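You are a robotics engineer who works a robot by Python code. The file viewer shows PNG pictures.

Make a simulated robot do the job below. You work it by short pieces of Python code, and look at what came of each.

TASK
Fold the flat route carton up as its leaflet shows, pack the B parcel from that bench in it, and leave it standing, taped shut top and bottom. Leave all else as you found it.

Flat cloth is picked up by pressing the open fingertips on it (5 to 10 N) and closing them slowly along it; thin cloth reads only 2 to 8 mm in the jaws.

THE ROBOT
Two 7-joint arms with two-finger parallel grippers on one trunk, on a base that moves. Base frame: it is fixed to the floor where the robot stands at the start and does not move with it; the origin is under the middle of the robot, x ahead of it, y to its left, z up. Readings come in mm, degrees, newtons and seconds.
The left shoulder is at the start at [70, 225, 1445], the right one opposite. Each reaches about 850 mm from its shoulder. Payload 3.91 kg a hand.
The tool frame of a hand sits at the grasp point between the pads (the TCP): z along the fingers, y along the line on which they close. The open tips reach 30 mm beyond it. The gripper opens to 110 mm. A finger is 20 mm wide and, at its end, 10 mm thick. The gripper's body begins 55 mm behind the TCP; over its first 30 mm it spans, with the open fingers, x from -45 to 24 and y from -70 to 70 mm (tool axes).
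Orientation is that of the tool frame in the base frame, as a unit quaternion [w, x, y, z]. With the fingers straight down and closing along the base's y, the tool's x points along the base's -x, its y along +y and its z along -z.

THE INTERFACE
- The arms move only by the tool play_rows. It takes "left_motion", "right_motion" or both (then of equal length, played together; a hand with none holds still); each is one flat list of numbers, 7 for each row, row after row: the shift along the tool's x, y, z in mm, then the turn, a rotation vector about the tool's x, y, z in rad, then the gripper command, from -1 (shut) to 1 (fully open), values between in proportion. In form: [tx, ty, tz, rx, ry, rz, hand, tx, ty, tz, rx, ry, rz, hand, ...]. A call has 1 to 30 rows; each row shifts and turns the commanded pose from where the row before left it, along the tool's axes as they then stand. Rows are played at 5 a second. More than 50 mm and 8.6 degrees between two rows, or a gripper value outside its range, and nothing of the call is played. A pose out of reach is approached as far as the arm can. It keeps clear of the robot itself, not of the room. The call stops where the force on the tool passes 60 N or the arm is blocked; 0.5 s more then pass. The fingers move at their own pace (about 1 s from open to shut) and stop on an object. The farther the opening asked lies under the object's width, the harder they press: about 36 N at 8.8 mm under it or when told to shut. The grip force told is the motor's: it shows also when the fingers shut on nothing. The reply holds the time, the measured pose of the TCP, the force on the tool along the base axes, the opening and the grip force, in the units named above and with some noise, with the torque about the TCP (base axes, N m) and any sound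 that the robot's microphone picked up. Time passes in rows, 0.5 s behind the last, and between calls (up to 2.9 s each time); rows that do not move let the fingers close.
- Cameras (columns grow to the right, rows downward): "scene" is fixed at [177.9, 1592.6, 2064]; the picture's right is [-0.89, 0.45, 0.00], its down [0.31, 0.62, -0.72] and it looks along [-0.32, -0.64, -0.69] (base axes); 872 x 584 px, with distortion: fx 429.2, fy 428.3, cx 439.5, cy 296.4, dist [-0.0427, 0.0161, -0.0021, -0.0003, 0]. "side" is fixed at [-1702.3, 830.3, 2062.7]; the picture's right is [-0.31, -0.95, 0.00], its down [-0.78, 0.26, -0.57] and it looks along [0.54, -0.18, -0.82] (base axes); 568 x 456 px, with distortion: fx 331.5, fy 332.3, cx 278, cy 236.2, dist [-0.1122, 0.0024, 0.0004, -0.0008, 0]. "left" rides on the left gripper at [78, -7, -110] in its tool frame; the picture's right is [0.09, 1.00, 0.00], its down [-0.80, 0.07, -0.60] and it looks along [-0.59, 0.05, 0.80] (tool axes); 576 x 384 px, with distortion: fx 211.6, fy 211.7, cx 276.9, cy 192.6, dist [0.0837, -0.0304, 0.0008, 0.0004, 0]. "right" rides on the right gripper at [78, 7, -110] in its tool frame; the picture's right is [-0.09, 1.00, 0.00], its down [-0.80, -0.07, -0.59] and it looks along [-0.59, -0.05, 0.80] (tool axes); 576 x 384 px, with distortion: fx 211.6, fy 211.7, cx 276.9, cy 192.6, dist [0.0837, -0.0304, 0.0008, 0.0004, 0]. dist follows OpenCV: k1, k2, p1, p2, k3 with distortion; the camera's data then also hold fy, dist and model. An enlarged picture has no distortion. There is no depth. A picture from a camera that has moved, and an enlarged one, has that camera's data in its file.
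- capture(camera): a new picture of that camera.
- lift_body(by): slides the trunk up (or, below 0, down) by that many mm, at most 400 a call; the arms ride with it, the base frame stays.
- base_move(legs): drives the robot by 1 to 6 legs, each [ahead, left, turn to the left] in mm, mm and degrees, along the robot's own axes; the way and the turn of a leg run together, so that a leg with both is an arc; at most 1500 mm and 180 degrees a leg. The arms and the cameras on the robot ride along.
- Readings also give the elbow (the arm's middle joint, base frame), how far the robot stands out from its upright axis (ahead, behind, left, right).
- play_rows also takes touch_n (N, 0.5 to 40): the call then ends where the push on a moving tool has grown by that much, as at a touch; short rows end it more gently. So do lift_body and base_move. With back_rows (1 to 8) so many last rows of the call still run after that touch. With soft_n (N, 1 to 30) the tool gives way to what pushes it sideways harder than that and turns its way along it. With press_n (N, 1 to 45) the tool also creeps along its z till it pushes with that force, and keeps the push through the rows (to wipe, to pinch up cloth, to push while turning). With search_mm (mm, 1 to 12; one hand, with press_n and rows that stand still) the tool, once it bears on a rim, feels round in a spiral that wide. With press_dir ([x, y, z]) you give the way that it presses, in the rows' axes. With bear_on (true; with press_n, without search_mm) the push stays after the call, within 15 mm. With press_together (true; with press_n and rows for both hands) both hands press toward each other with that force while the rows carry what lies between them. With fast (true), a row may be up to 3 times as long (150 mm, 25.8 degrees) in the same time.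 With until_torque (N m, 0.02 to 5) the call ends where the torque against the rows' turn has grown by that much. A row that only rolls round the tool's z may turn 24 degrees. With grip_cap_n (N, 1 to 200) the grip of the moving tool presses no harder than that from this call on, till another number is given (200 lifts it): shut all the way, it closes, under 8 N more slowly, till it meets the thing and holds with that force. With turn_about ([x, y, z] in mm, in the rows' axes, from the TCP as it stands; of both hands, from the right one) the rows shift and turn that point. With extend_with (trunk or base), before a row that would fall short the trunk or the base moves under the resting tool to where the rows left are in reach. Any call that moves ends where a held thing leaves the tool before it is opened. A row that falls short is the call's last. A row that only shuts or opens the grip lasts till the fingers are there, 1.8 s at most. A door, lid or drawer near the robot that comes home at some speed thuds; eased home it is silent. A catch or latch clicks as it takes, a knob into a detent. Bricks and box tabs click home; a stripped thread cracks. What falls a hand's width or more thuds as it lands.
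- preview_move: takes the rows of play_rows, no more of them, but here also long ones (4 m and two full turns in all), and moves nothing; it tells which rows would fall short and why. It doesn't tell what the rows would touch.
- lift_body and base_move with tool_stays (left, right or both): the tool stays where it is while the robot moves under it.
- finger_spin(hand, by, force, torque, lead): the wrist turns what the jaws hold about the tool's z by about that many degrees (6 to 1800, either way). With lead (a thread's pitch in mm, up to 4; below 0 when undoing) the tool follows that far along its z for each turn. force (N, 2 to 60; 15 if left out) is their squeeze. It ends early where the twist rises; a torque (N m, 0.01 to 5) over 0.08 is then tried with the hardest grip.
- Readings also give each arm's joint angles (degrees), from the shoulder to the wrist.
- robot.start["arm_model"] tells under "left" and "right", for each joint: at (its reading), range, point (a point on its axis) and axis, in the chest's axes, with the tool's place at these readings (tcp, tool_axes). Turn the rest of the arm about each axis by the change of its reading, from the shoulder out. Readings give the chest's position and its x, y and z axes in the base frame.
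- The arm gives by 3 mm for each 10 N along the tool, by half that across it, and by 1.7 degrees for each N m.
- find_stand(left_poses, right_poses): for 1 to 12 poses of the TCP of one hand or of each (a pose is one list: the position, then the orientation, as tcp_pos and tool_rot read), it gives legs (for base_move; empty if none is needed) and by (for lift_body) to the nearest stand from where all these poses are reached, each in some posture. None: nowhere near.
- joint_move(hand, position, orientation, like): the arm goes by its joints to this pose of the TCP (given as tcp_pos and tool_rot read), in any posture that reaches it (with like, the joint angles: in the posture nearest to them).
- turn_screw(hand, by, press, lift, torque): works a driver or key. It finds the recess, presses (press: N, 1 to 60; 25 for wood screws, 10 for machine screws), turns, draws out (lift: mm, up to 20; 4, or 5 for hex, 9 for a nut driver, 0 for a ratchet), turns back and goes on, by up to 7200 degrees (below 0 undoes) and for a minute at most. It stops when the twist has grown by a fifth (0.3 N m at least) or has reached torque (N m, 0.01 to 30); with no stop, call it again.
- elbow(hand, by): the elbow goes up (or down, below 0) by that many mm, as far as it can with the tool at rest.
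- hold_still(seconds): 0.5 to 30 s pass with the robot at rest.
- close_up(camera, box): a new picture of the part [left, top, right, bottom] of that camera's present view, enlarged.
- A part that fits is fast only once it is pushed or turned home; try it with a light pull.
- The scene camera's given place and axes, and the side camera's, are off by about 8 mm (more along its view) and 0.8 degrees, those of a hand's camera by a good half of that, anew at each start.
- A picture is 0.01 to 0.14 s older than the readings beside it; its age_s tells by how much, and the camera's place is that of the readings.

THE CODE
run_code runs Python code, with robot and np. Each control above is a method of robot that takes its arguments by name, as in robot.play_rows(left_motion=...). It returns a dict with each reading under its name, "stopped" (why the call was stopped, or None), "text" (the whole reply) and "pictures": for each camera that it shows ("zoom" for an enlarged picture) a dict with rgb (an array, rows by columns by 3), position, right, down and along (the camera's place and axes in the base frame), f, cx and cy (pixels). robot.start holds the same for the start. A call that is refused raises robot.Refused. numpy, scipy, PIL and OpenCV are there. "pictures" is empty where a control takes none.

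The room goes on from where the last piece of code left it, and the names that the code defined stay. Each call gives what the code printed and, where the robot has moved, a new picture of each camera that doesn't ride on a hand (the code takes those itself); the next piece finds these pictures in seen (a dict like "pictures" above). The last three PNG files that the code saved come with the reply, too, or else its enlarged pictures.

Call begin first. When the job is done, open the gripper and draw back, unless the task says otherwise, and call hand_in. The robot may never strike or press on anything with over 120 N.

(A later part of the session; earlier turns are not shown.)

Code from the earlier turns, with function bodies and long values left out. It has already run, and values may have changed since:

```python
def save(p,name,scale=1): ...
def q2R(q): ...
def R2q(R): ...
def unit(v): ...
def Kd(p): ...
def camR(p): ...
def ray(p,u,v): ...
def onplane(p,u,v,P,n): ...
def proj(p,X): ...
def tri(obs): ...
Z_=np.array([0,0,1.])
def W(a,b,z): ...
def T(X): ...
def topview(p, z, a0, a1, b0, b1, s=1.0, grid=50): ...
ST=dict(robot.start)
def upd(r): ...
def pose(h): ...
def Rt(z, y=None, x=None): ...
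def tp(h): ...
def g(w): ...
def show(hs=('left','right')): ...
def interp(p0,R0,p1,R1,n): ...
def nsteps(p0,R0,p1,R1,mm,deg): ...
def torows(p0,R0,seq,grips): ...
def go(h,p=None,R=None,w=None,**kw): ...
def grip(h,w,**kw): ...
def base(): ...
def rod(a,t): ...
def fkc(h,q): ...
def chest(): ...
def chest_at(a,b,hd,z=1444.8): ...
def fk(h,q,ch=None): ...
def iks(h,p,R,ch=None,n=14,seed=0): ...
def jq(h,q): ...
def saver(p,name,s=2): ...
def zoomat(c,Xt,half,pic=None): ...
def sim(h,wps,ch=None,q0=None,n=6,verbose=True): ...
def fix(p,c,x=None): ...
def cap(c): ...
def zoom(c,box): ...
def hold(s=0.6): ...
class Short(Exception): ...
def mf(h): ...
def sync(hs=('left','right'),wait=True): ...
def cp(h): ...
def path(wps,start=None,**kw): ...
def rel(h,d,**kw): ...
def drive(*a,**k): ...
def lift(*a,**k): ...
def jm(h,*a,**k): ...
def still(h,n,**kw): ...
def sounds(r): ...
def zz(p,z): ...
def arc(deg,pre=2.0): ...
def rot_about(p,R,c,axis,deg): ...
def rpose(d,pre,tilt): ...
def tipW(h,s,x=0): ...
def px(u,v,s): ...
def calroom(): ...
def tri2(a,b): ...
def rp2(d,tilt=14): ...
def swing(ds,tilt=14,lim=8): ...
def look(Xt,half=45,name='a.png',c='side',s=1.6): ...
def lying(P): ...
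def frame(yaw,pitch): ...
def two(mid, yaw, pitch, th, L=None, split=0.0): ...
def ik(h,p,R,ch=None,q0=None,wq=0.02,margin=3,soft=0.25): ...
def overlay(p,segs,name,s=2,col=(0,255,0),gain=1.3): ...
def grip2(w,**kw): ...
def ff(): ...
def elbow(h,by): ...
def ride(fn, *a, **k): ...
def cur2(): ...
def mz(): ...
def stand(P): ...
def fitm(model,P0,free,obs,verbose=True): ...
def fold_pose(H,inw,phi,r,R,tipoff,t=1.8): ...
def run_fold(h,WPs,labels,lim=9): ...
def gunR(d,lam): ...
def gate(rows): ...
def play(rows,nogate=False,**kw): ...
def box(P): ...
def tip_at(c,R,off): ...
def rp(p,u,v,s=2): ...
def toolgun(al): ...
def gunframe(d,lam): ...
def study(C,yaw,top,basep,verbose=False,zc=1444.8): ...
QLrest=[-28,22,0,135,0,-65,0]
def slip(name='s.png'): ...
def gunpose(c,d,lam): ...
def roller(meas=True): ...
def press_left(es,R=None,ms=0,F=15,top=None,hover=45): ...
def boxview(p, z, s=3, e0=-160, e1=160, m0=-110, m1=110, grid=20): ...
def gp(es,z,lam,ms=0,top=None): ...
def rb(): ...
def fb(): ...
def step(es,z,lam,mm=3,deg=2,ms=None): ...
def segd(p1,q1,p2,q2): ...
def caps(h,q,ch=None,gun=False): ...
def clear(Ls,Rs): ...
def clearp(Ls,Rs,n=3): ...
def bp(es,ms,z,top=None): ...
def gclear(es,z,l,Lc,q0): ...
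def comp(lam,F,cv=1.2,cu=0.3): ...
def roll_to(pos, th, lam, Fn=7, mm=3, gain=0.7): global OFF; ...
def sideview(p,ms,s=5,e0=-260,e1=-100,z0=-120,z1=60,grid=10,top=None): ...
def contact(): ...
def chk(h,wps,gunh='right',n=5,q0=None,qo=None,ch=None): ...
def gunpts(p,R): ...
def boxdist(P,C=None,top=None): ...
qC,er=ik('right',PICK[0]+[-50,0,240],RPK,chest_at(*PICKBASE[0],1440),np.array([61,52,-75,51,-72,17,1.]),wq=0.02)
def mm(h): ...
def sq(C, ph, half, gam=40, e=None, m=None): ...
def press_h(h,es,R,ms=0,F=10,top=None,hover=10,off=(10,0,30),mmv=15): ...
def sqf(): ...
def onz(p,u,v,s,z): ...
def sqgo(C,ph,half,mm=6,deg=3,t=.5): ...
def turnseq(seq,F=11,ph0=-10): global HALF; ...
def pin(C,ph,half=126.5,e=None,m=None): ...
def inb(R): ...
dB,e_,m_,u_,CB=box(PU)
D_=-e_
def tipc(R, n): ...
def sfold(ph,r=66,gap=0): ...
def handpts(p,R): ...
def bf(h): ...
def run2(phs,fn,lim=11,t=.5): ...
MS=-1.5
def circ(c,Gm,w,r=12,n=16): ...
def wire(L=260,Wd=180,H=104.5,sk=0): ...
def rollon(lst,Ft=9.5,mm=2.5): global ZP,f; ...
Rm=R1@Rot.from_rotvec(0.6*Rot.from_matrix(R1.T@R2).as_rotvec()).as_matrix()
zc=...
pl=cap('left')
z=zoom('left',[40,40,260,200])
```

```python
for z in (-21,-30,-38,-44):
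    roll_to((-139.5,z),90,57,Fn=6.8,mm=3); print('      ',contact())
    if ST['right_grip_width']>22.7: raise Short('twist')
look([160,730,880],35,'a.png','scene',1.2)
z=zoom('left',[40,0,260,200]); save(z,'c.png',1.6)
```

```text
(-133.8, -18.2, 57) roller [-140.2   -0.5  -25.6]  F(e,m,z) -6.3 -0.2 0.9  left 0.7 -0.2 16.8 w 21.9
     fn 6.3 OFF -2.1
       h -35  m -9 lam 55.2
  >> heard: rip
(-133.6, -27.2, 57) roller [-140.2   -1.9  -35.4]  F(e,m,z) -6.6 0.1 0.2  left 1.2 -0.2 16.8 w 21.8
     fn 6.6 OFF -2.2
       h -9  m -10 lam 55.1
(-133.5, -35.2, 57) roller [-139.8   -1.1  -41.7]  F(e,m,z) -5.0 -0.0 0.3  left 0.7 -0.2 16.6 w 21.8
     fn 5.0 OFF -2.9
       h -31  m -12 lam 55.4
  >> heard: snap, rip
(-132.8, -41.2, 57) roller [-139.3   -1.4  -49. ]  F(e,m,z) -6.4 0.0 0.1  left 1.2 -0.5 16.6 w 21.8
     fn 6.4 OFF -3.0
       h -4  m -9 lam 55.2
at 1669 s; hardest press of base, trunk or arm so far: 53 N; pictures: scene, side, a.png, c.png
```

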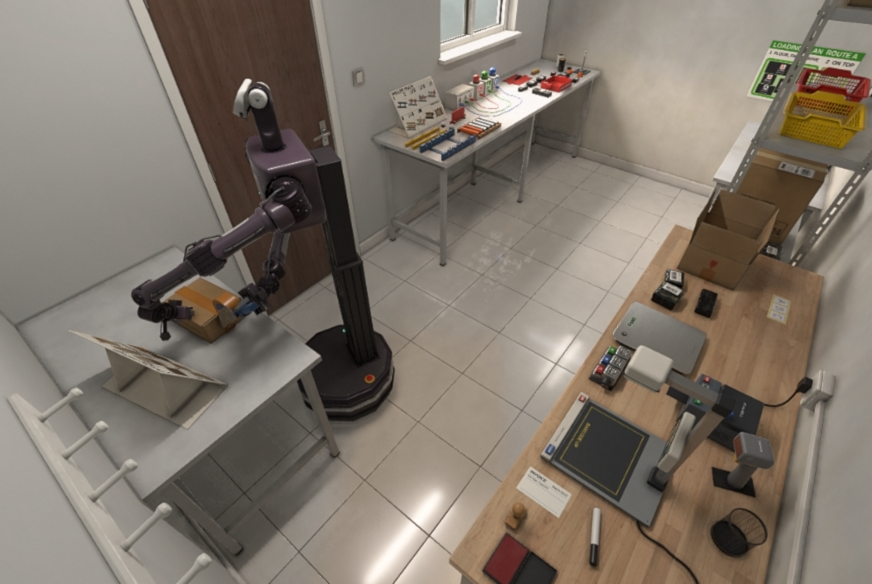

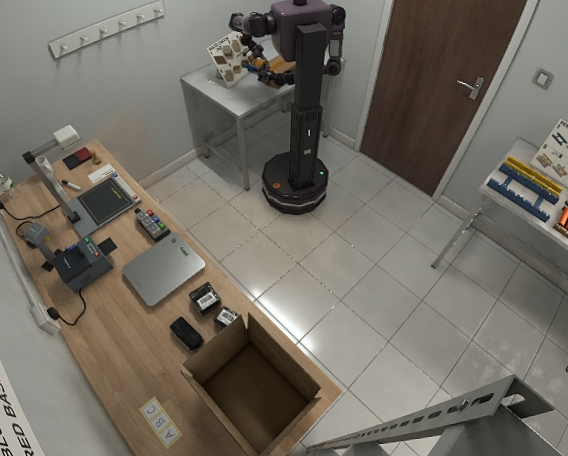

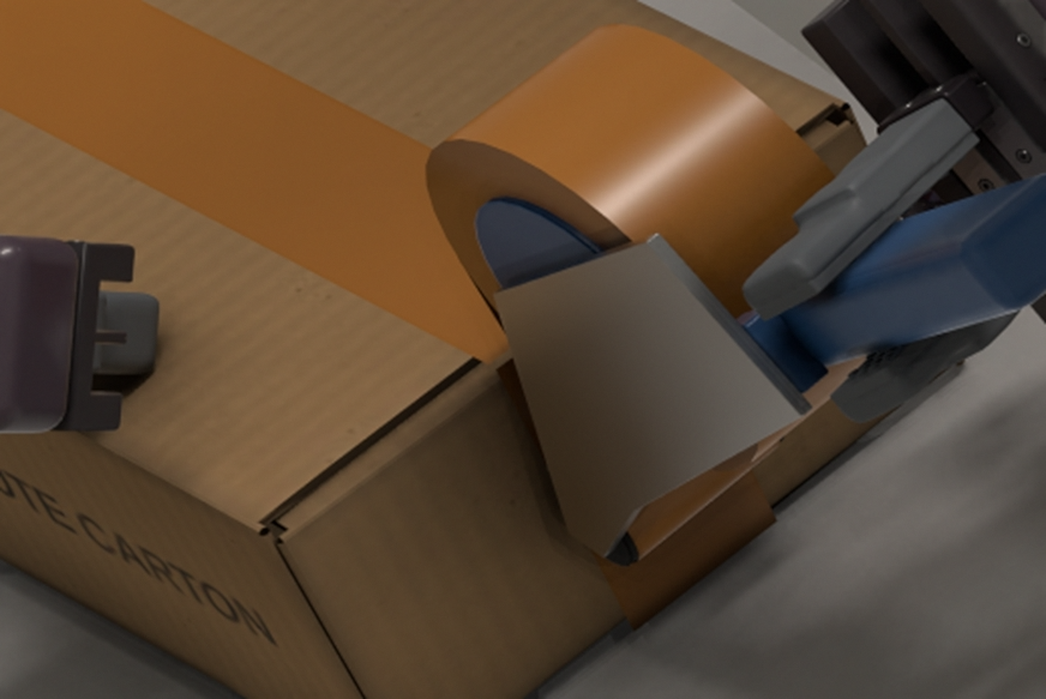

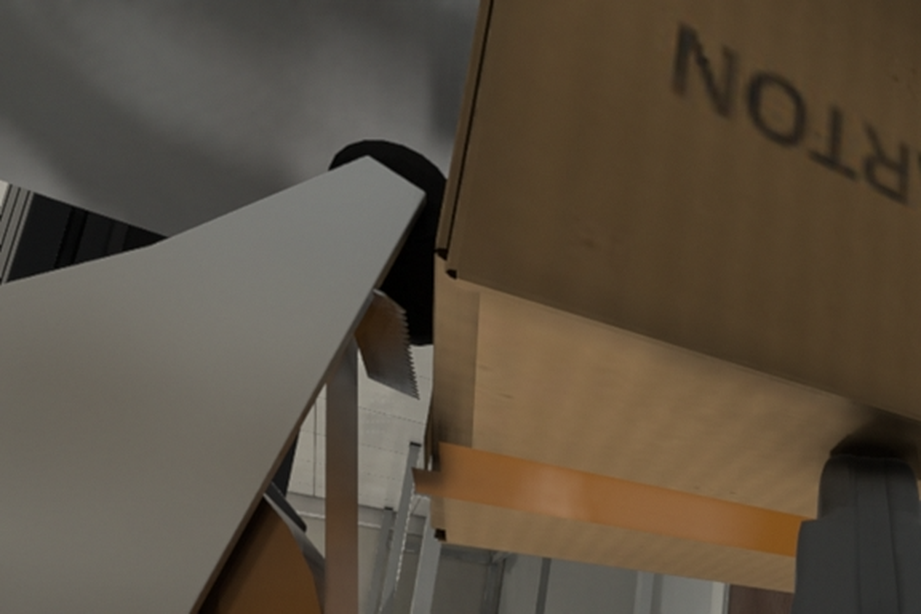

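```python
for es,z,l in ((-143,-45,56),(-160,-45,54),(-190,-45,50)):
    f=step(es,z,l,mm=5,deg=3)
z=zoom('left',[0,0,230,180]); save(z,'c.png',1.5)
look([155,750,880],35,'a.png','scene',1.2); look([150,750,880],25,'b.png','side',1.5)
```

```text
(-143, -45, 56) roller [-141.4   -2.   -46.9]  F(e,m,z) 0.4 -0.1 -0.1  left -0.2 -0.5 17.4 w 22.1
(-160, -45, 54) roller [-159.3   -0.9  -48.5]  F(e,m,z) -0.2 -0.1 0.1  left -0.0 0.1 17.1 w 22.1
(-190, -45, 50) roller [-188.2   -2.3  -46.9]  F(e,m,z) 0.1 -0.1 0.0  left -0.1 -0.3 16.8 w 22.1
at 1674 s; hardest press of base, trunk or arm so far: 53 N; pictures: scene, side, c.png, a.png, b.png
```

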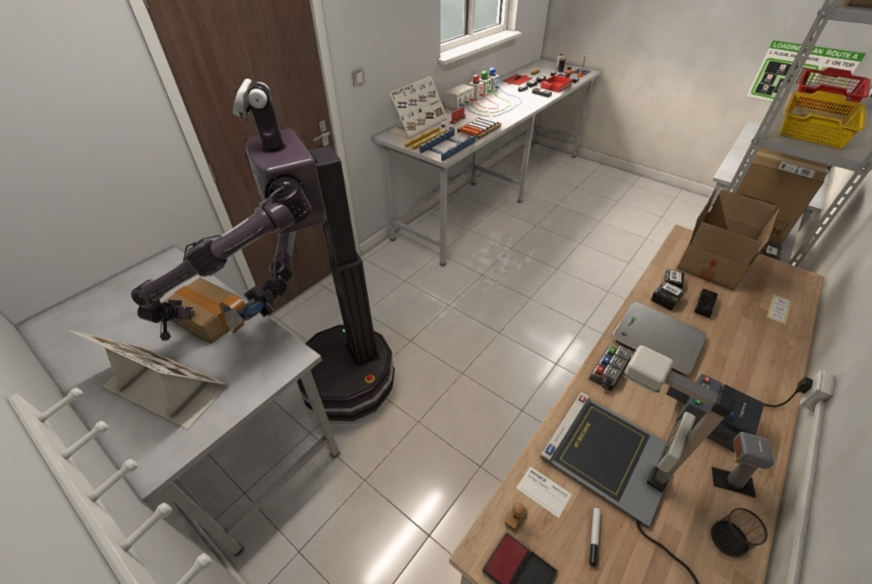

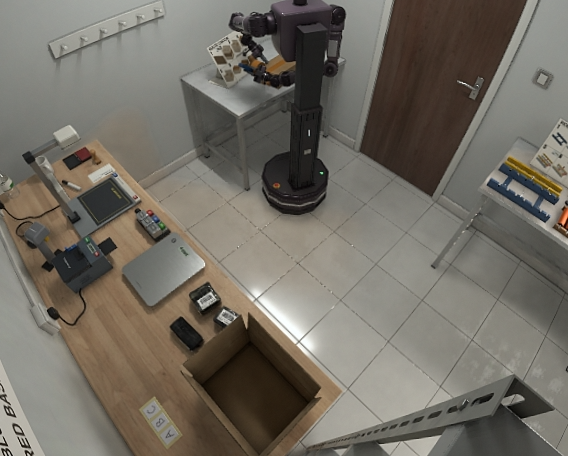

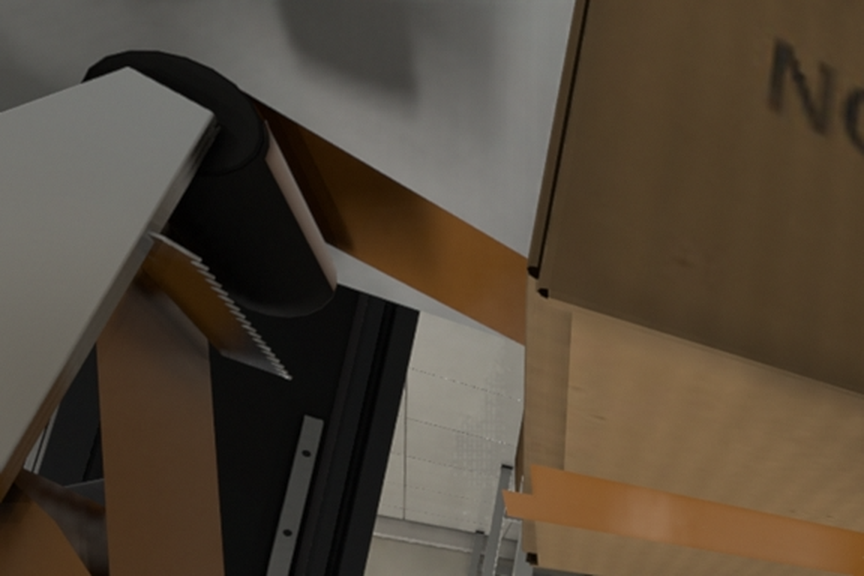

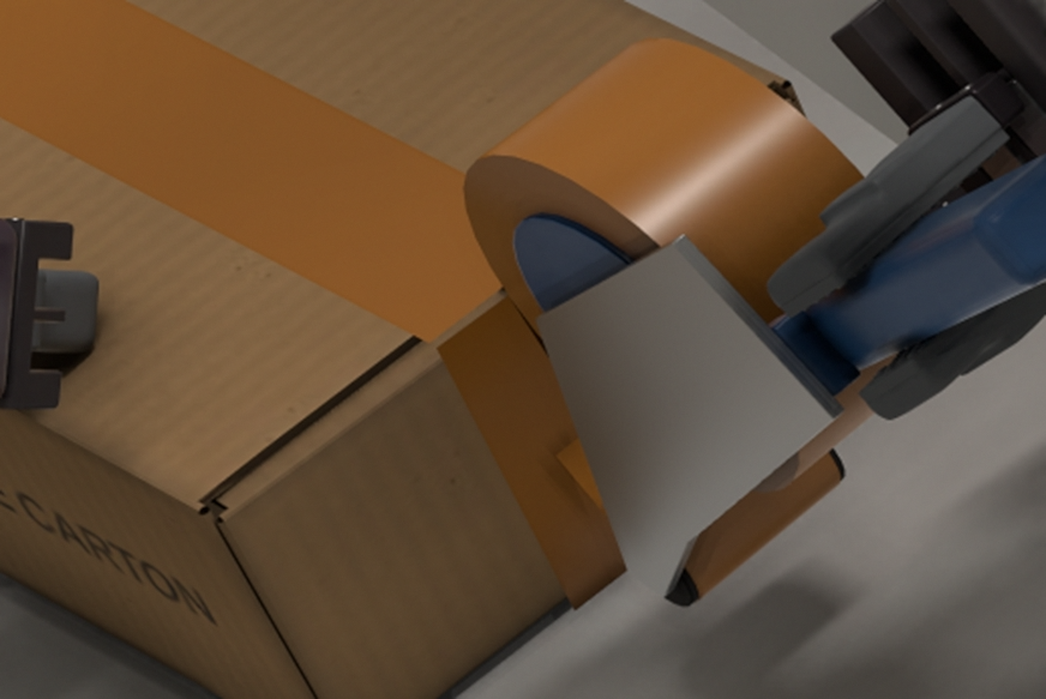

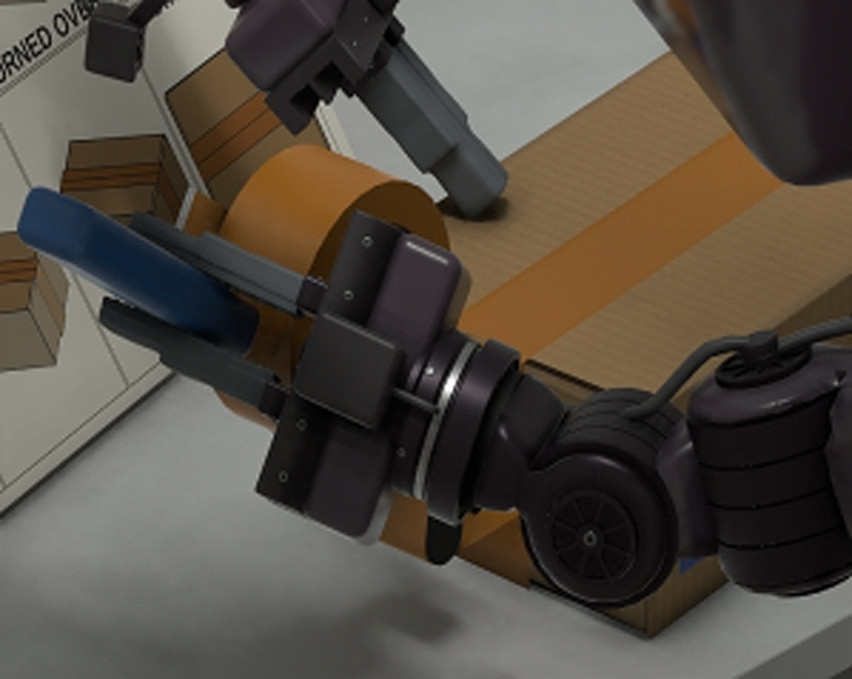

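```python
for es,z,l in ((-160,-42,49),(-143,-42,48)):
    go('right',*gp(es,z,l,MS),mm=8,deg=3)
for es,z,l in ((-133.5,-41,48),(-132.5,-41,44),(-132.5,-41,40),(-133,-41,37)):
    f=step(es,z,l,mm=4,deg=2); print('     ',contact())
    if np.linalg.norm(f)>10: break
z=zoom('left',[10,0,230,180]); save(z,'c.png',1.5)
```

```text
  >> heard: snap, rip
(-133.5, -41, 48) roller [-139.3   -2.2  -45.3]  F(e,m,z) -5.8 -0.3 0.3  left 1.1 -0.2 16.9 w 22.1
      h -5  m -6 lam 46.6
  >> heard: snap
(-132.5, -41, 44) roller [-139.5   -0.1  -45.6]  F(e,m,z) -6.5 0.4 0.3  left 0.7 -0.8 16.7 w 22.1
      h 24  m -16 lam 42.8
(-132.5, -41, 40) roller [-141.6    1.4  -44.4]  F(e,m,z) -7.0 -0.3 1.6  left 1.5 -0.2 16.0 w 22.1
      h 10  m -18 lam 38.7
(-133, -41, 37) roller [-141.9    0.5  -44.6]  F(e,m,z) -7.5 -0.1 2.3  left 1.4 -0.3 16.4 w 21.9
      h 12  m -19 lam 35.4
at 1683 s; hardest press of base, trunk or arm so far: 53 N; pictures: scene, side, c.png
```

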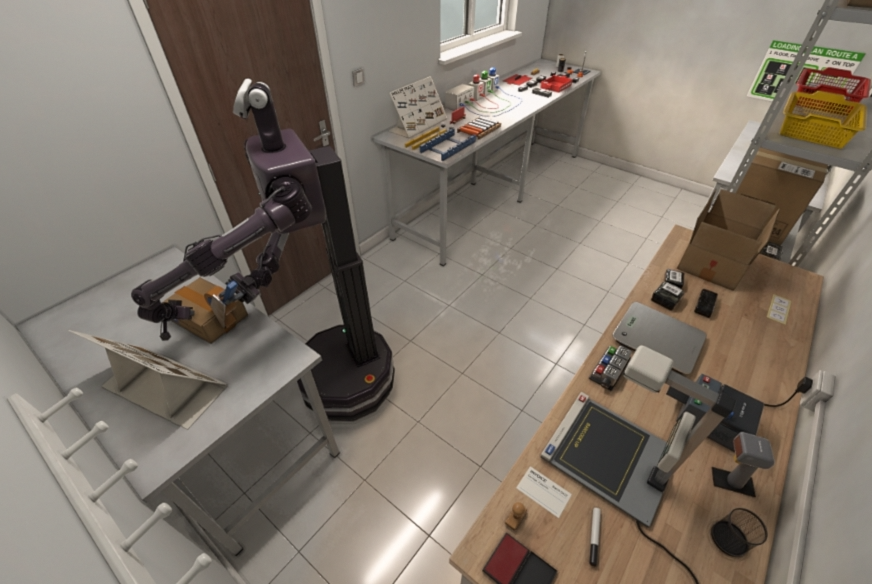

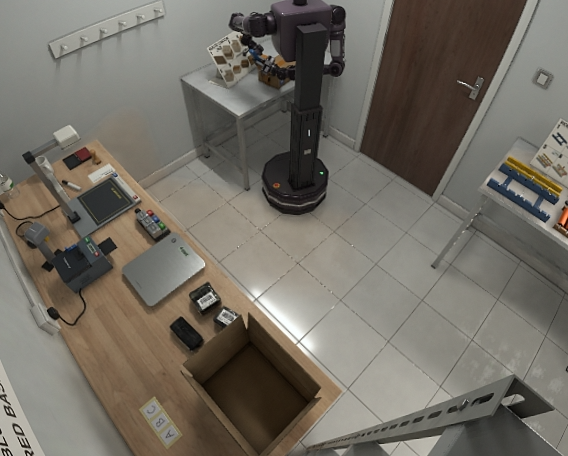

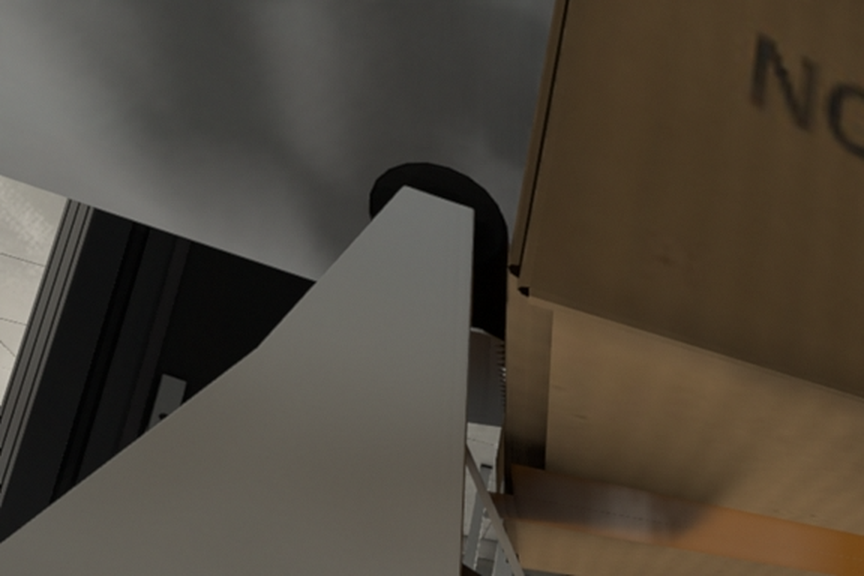

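```python
for es,z,l in ((-152,-42,37),(-215,-45,45)):
    f=step(es,z,l,mm=8,deg=3)
z=zoom('left',[0,0,230,180]); save(z,'c.png',1.5)
look([155,760,880],40,'a.png','scene',1.2); look([150,760,880],30,'b.png','side',1.5)
```

```text
(-152, -42, 37) roller [-150.9   -0.9  -44.1]  F(e,m,z) 0.1 0.2 -0.1  left -0.1 -0.3 17.2 w 21.9
(-215, -45, 45) roller [-214.6   -1.5  -45.7]  F(e,m,z) -0.0 0.1 0.0  left 0.3 -0.5 17.1 w 21.9
at 1688 s; hardest press of base, trunk or arm so far: 53 N; pictures: scene, side, c.png, a.png, b.png
```

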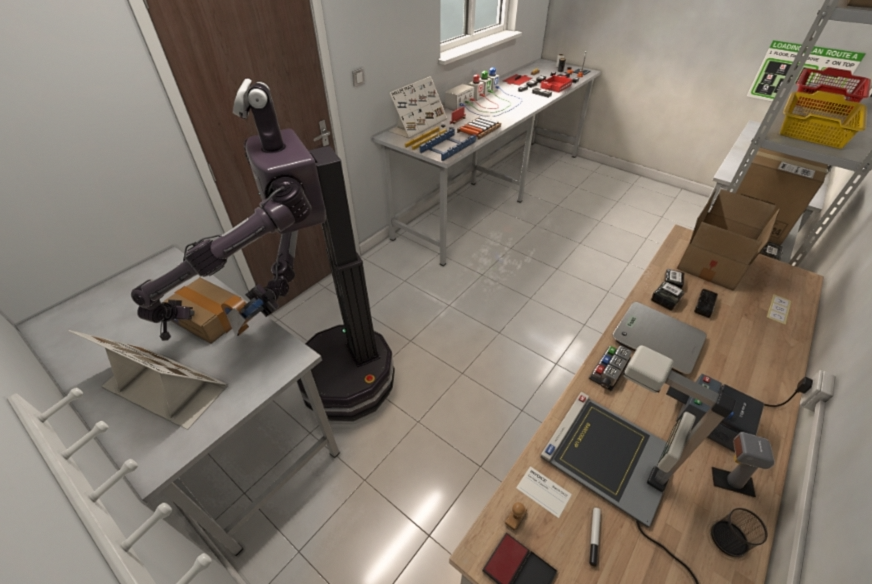

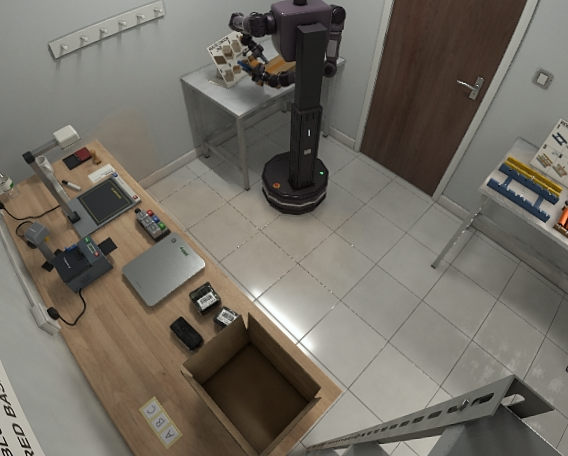

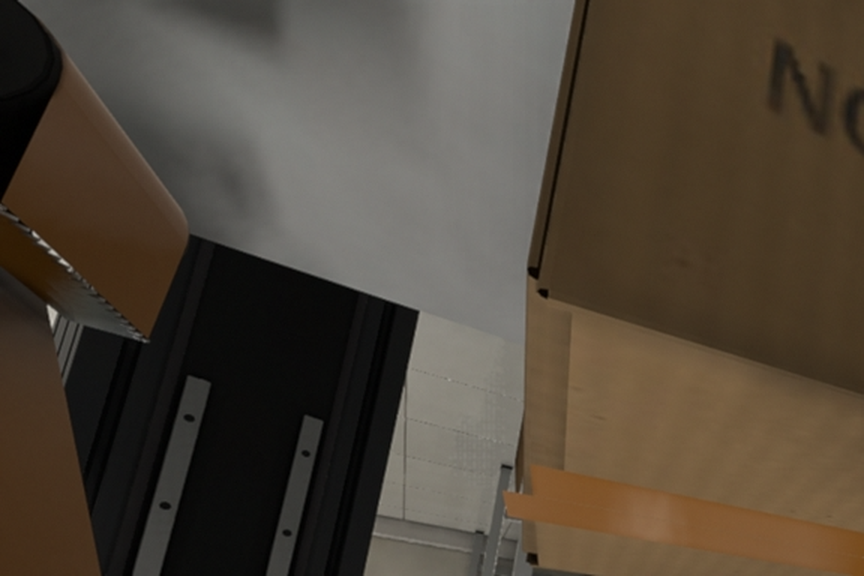

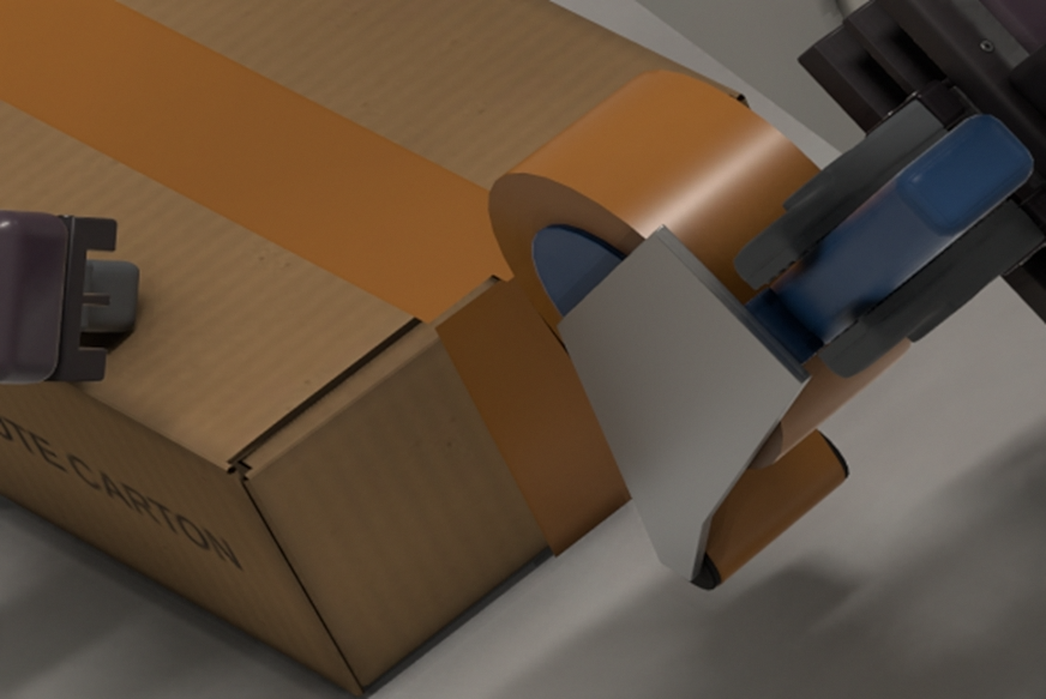

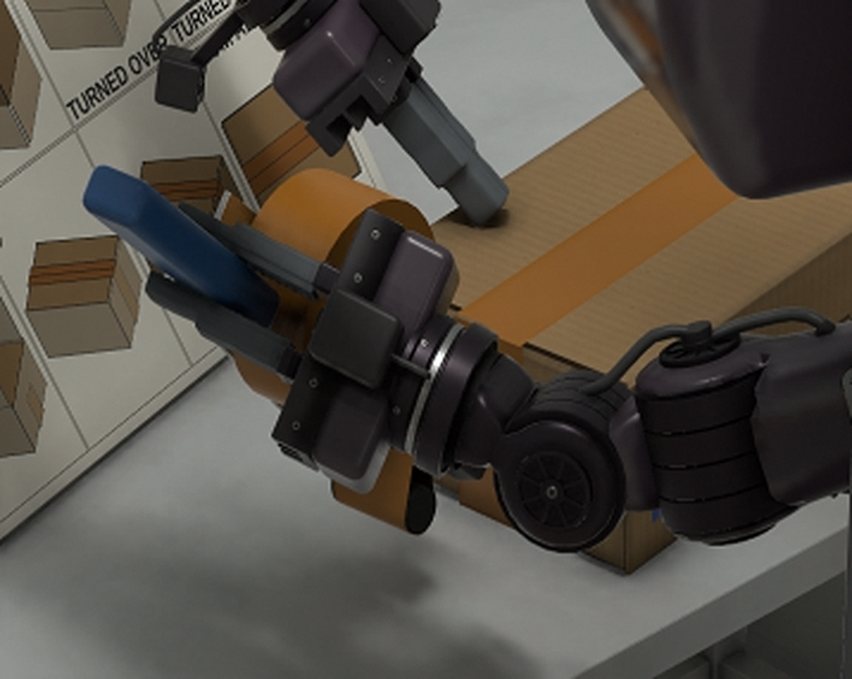

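```python
rel('left',[0,0,12],mm=3); hold(.5)
rel('left',-e_*35+Z_*45,mm=10); hold(.5); print(fb())
slip('s.png')
a,b,hd=base(); drive(a-300,b,hd); show()
look(bp(0,0,-30),55,'a.png','scene',1.2); look(bp(0,0,-30),40,'b.png','side',1.5)
```

```text
roller [-214.2   -0.6  -46.2]  F(e,m,z) 0.4 -0.1 0.0  left -0.1 -0.1 0.1 w 21.9
base [-559.4  828.7  -22.3]
left p [-63.9 699.5 962.3] x [0.61, 0.43, -0.67] y [0.58, -0.82, -0.0] z [-0.55, -0.39, -0.74] F [-0.  -0.8 -0.1] M [-0.02, -0.02, 0.0] w 0.0 gf 28.1 J [82, 23, -113, 63, -54, 46, 14] el [-113. 1000. 1305.]
right p [-187.1  931.2  996.2] x [0.53, -0.56, -0.63] y [-0.11, 0.69, -0.71] z [0.84, 0.45, 0.31] F [ 0.1 -0.5 -4.7] M [0.27, 0.08, 0.05] w 21.9 gf 35.6 J [-11, -1, -60, 79, 6, 35, -57] el [-617.  628. 1053.]
at 1695 s; hardest press of base, trunk or arm so far: 53 N; pictures: scene, side, s.png, a.png, b.png
```

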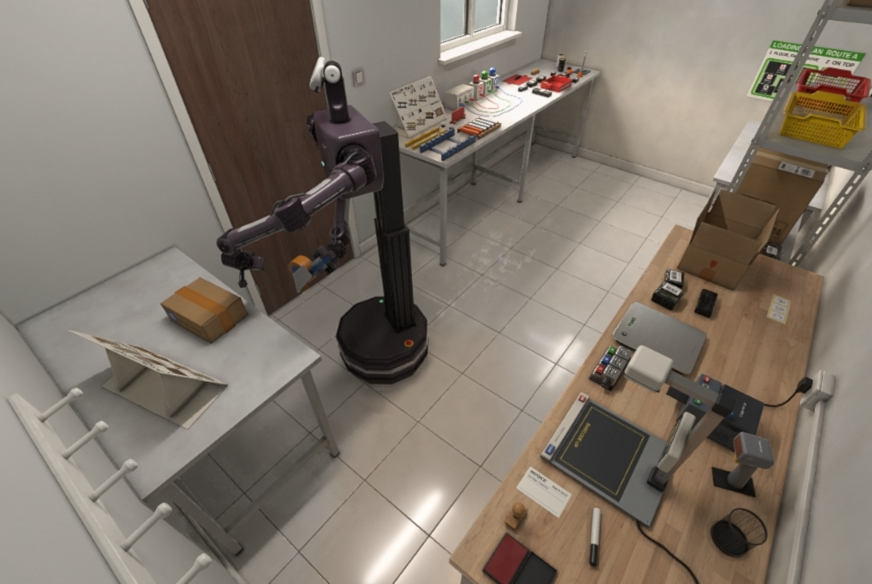

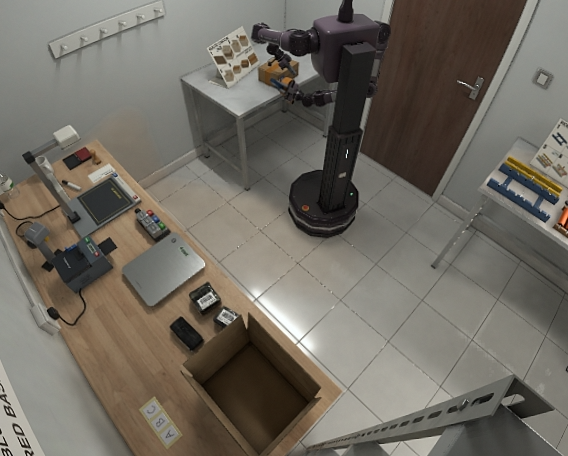

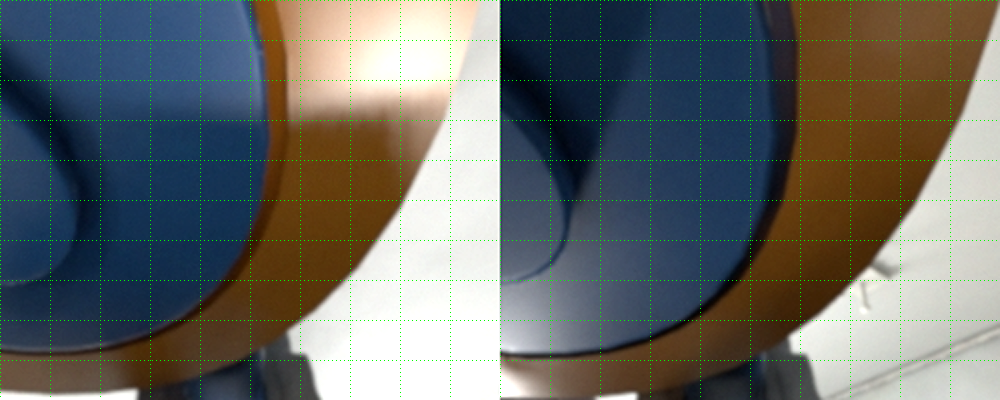

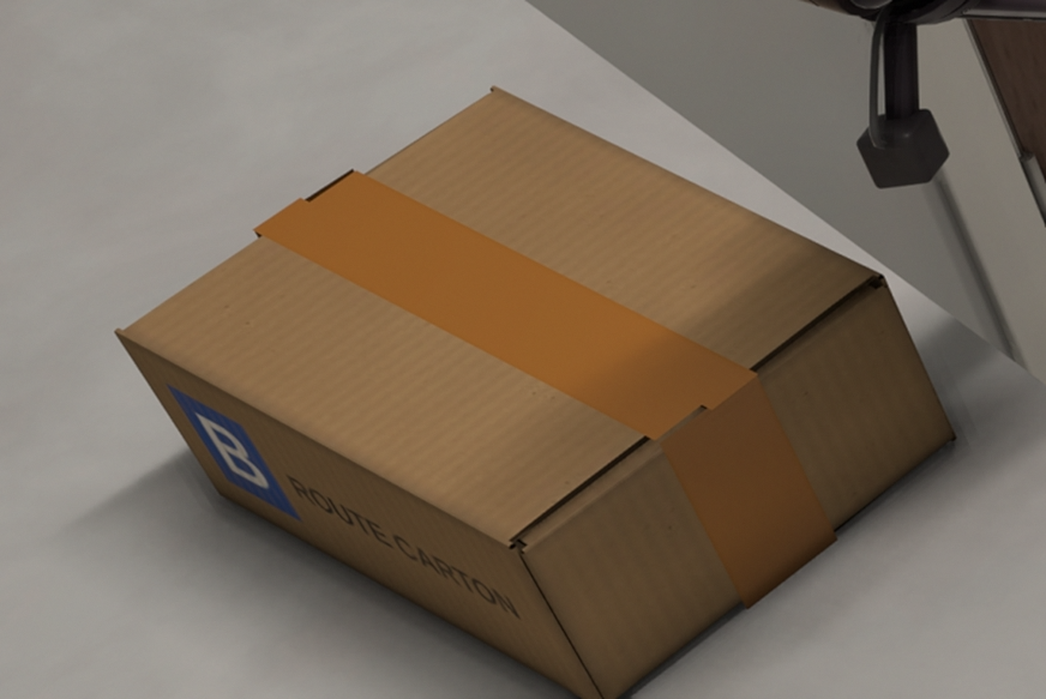

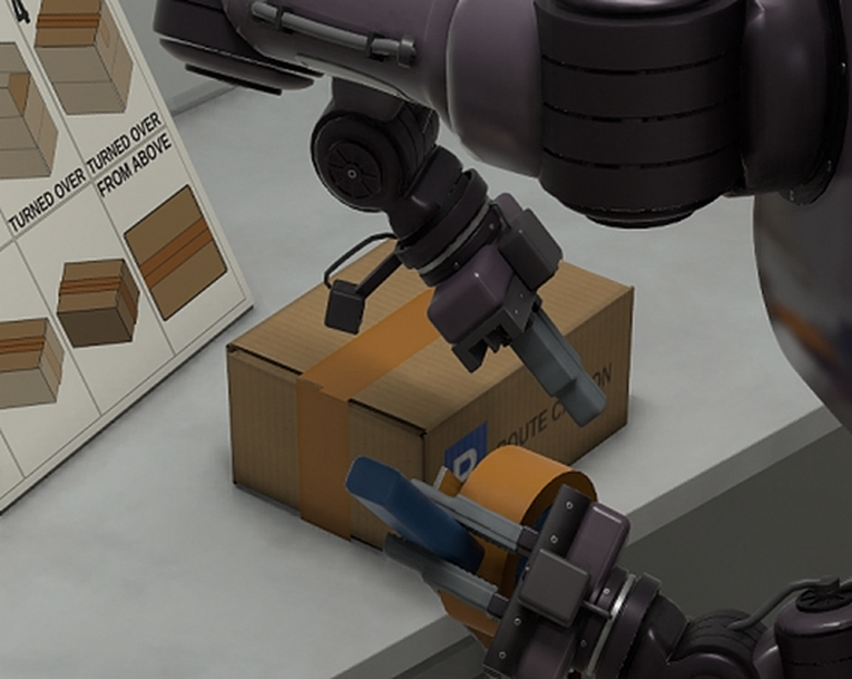

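```python
c0=roller()
WR=[gunpose(c0+[-20,-280,0],D_,42),gunpose(c0+[-30,-380,20],D_,10)]
qr=chk('right',WR)
pl_,Rl=tp('left')
WL=[(pl_+[-10,130,60],Rm)]
ql=chk('left',WL,qo=qr)
pp,RR=tp('right')
for w in WR:
    P=np.vstack([gunpts(*x) for x in interp(pp,RR,*w,5)]); print('box %.0f amax %.0f zmin %.0f'%(boxdist(P),P[:,0].max(),P[:,2].min())); pp,RR=w
Rc=caps('right',qr,gun=True)
for t in np.linspace(0,1,7):
    q=ql+(np.array(QLrest)-ql)*t; p,R,pts=fk('left',q); print(round(t,2),p.round(),'wr',pts[5].round(),'el',pts[3].round(),clearp(caps('left',q),Rc,1))
```

```text
right [-205.  642. 1003.] q [-15, 30, -35, 98, -1, 42, -30] err 0.0 el [-683.  482. 1091.] clear (26, 'roll', 'fing')
right [-199.  439. 1055.] q [-18, 29, -6, 95, -8, 49, 14] err 0.0 el [-694.  483. 1095.] clear (110, 'plate', 'fing')
left [ -74.  829. 1022.] q [84, 62, -103, 100, -52, 28, 34] err 0.0 el [-167. 1187. 1328.] clear (259, 'fing', 'plate')
box 197 amax -137 zmin 828
box 240 amax -151 zmin 826
0.0 [ -74.  829. 1022.] wr [ -13.  933. 1169.] el [-167. 1187. 1328.] [(334, 'upper', 'upper')]
0.17 [-116.  728. 1016.] wr [ -70.  855. 1149.] el [-162. 1163. 1272.] [(233, 'fing', 'body')]
0.33 [-147.  648. 1046.] wr [-127.  806. 1150.] el [-181. 1146. 1209.] [(149, 'fing', 'body')]
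0.5 [-138.  617. 1091.] wr [-164.  790. 1165.] el [-226. 1139. 1149.] [(121, 'fing', 'fing')]
0.67 [ -92.  653. 1111.] wr [-177.  810. 1177.] el [-294. 1140. 1104.] [(178, 'fing', 'handle')]
0.83 [ -49.  759. 1084.] wr [-178.  863. 1176.] el [-379. 1147. 1084.] [(271, 'body', 'handle')]
1.0 [ -60.  916. 1028.] wr [-189.  943. 1166.] el [-471. 1156. 1095.] [(334, 'upper', 'upper')]
at 1695 s; hardest press of base, trunk or arm so far: 53 N; pictures: none, as the robot has not moved
```

```python
ql=chk('left',[(pl_+[15,0,90],Rl)]); chk('right',WR,qo=ql)
go('left',pl_+[15,0,90],Rl,mm=20); hold(.5)
path([{'right':w} for w in WR],mm=30,deg=6); hold(.5)
path([{'left':WL[0]}],mm=25,deg=6); hold(.5)
jq('left',np.array(QLrest,float)); show()
a,b,hd=base(); drive(-760,b,hd); show()
qa=np.array(ST['right_joint angles'],float); Lc=caps('left',np.array(ST['left_joint angles'],float))
ch15=chest_at(-760,b,15,chest()[0][2])
for t in np.linspace(0,1,9):
    q=qa+(qC-qa)*t; p,R,pts=fk('right',q,ch15); P=gunpts(p,R); print(round(t,2),p.round(),'el',pts[3].round(),'box %.0f'%boxdist(P),'amax %.0f zmin %.0f bmin %.0f'%(P[:,0].max(),P[:,2].min(),P[:,1].min()),clearp(caps('right',q,gun=True),Lc,1))
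print(chest()[0],qC)
```

```text
left [ -49.  699. 1052.] q [92, 26, -111, 67, -61, 50, 15] err 0.0 el [-108. 1010. 1351.] clear (77, 'body', 'roll')
right [-205.  642. 1003.] q [-15, 30, -35, 98, -1, 42, -30] err 0.0 el [-683.  482. 1091.] clear (69, 'roll', 'fing')
right [-199.  439. 1055.] q [-18, 29, -6, 95, -8, 49, 14] err 0.0 el [-694.  483. 1095.] clear (108, 'fing', 'fing')
left p [ -60.   917.  1033.6] x [-0.53, 0.59, -0.61] y [0.51, 0.79, 0.33] z [0.68, -0.14, -0.72] F [ 0.9  0.8 -0.5] M [0.02, 0.04, -0.01] w 0.0 gf 27.9 J [-28, 22, 1, 135, -1, -65, 0] el [-476. 1155. 1098.]
right p [-198.   437.7 1055.4] x [0.46, -0.08, -0.88] y [-0.15, 0.97, -0.17] z [0.88, 0.21, 0.43] F [ 0.7 -0.4 -3.6] M [0.15, 0.03, -0.02] w 21.9 gf 35.9 J [-18, 30, -6, 95, -7, 50, 15] el [-694.  480. 1100.]
base [-760.7  830.4  -22.6]
left p [-260.7  917.3 1033.7] x [-0.53, 0.6, -0.61] y [0.52, 0.79, 0.33] z [0.68, -0.14, -0.72] F [ 0.3 -1.1  0.4] M [-0.01, -0.02, 0.02] w 0.0 gf 27.9 J [-28, 22, 1, 136, -1, -65, 0] el [-673. 1155. 1102.]
right p [-400.6  437.2 1056.9] x [0.46, -0.09, -0.88] y [-0.15, 0.97, -0.17] z [0.88, 0.21, 0.44] F [-0.4 -0.1 -4.4] M [0.12, 0.07, -0.01] w 21.9 gf 35.8 J [-18, 30, -6, 95, -7, 50, 15] el [-897.  481. 1098.]
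0.0 [-237.  738. 1059.] el [-656.  473. 1099.] box 223 amax -143 zmin 848 bmin 655 [(334, 'upper', 'upper')]
0.12 [-230.  798. 1048.] el [-607.  471. 1101.] box 213 amax -133 zmin 835 bmin 721 [(334, 'upper', 'upper')]
0.25 [-230.  838. 1031.] el [-561.  468. 1112.] box 221 amax -131 zmin 819 bmin 747 [(293, 'handle', 'body')]
0.38 [-231.  855. 1008.] el [-520.  465. 1131.] box 221 amax -130 zmin 804 bmin 743 [(265, 'handle', 'body')]
0.5 [-226.  845.  983.] el [-485.  460. 1156.] box 204 amax -124 zmin 797 bmin 699 [(263, 'handle', 'body')]
0.62 [-214.  810.  961.] el [-458.  454. 1186.] box 175 amax -111 zmin 803 bmin 633 [(290, 'handle', 'body')]
0.75 [-197.  753.  949.] el [-439.  446. 1218.] box 150 amax -94 zmin 829 bmin 553 [(334, 'upper', 'upper')]
0.88 [-180.  678.  950.] el [-427.  437. 1252.] box 150 amax -79 zmin 874 bmin 468 [(334, 'upper', 'upper')]
1.0 [-171.  593.  966.] el [-424.  426. 1284.] box 165 amax -73 zmin 933 bmin 382 [(334, 'upper', 'upper')]
[-758.   826.6 1353.7] [ 63.1  60.5 -76.2  66.2 -72.1  17.    8.8]
at 1713 s; hardest press of base, trunk or arm so far: 53 N; pictures: scene, side
```

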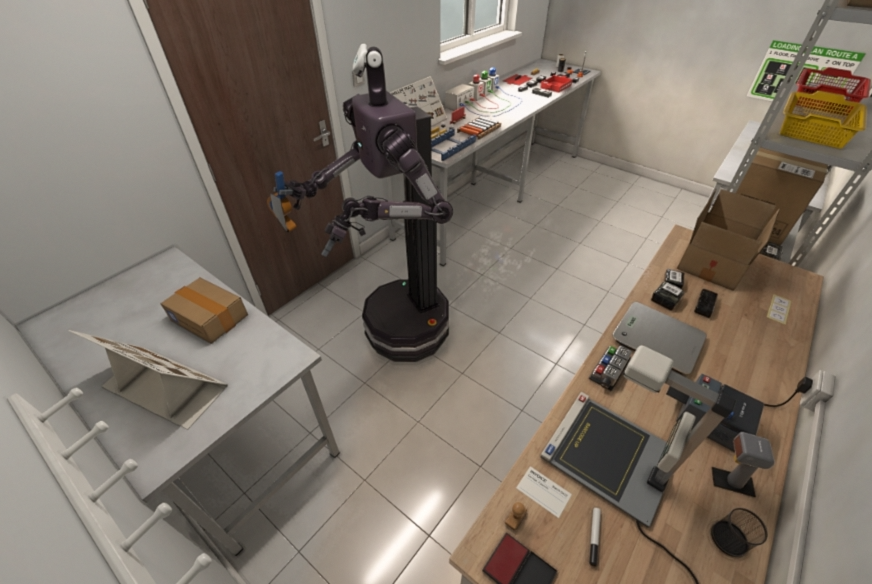

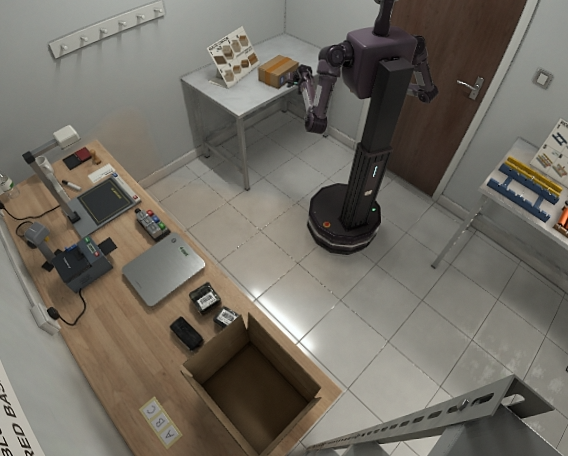

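```python
a,b,hd=base(); drive(a,b,15); lift(1440-chest()[0][2])
qa=np.array(ST['right_joint angles'],float)
for t in (0.33,0.66,1.0):
    jq('right',qa+(qC-qa)*t)
hold(.5); show()
drive(-380,625,14.8); show()
q=np.array(ST['right_joint angles'],float); p,R=tp('right'); print(gunpts(p,R)[:,1].min(),gunpts(p,R)[:,2].min(),fk('right',q)[2][:,1].min())
pr=cap('right'); save(pr,'a.png',1.7); slip('s.png')
```

```text
base [-760.6  828.3   13.9]
chest z 1440.4
left p [-410.7 1194.8 1119.9] x [-0.78, 0.17, -0.61] y [-0.06, 0.94, 0.33] z [0.63, 0.29, -0.72] F [ 0.5  0.2 -0.7] M [-0.01, 0.0, 0.01] w 0.0 gf 27.9 J [-29, 22, 1, 136, 0, -65, 0] el [-887. 1143. 1187.]
right p [-177.6  580.9 1052.5] x [0.13, -0.9, -0.42] y [-0.99, -0.15, 0.01] z [-0.07, 0.42, -0.91] F [ 0.5 -0.6 -3.9] M [0.3, 0.14, 0.02] w 21.9 gf 36.1 J [64, 62, -79, 68, -71, 18, 10] el [-437.  414. 1377.]
base [-382.4  628.4   15.3]
left p [ -40.7 1003.8 1121. ] x [-0.78, 0.15, -0.61] y [-0.08, 0.94, 0.33] z [0.62, 0.31, -0.72] F [ 0.5 -0.3  0.6] M [0.01, 0.0, -0.02] w 0.0 gf 27.9 J [-29, 22, 1, 136, 0, -65, 0] el [-517.  938. 1188.]
right p [ 205.2  394.2 1052.8] x [0.15, -0.89, -0.42] y [-0.98, -0.17, 0.0] z [-0.08, 0.42, -0.91] F [-0.7 -0.7 -4.3] M [0.33, 0.09, 0.03] w 21.9 gf 35.8 J [64, 62, -79, 69, -71, 18, 10] el [ -47.  221. 1376.]
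182.98817893795052 1019.4205119461102 221.0123710388587
at 1729 s; hardest press of base, trunk or arm so far: 53 N; pictures: scene, side, a.png, s.png
```

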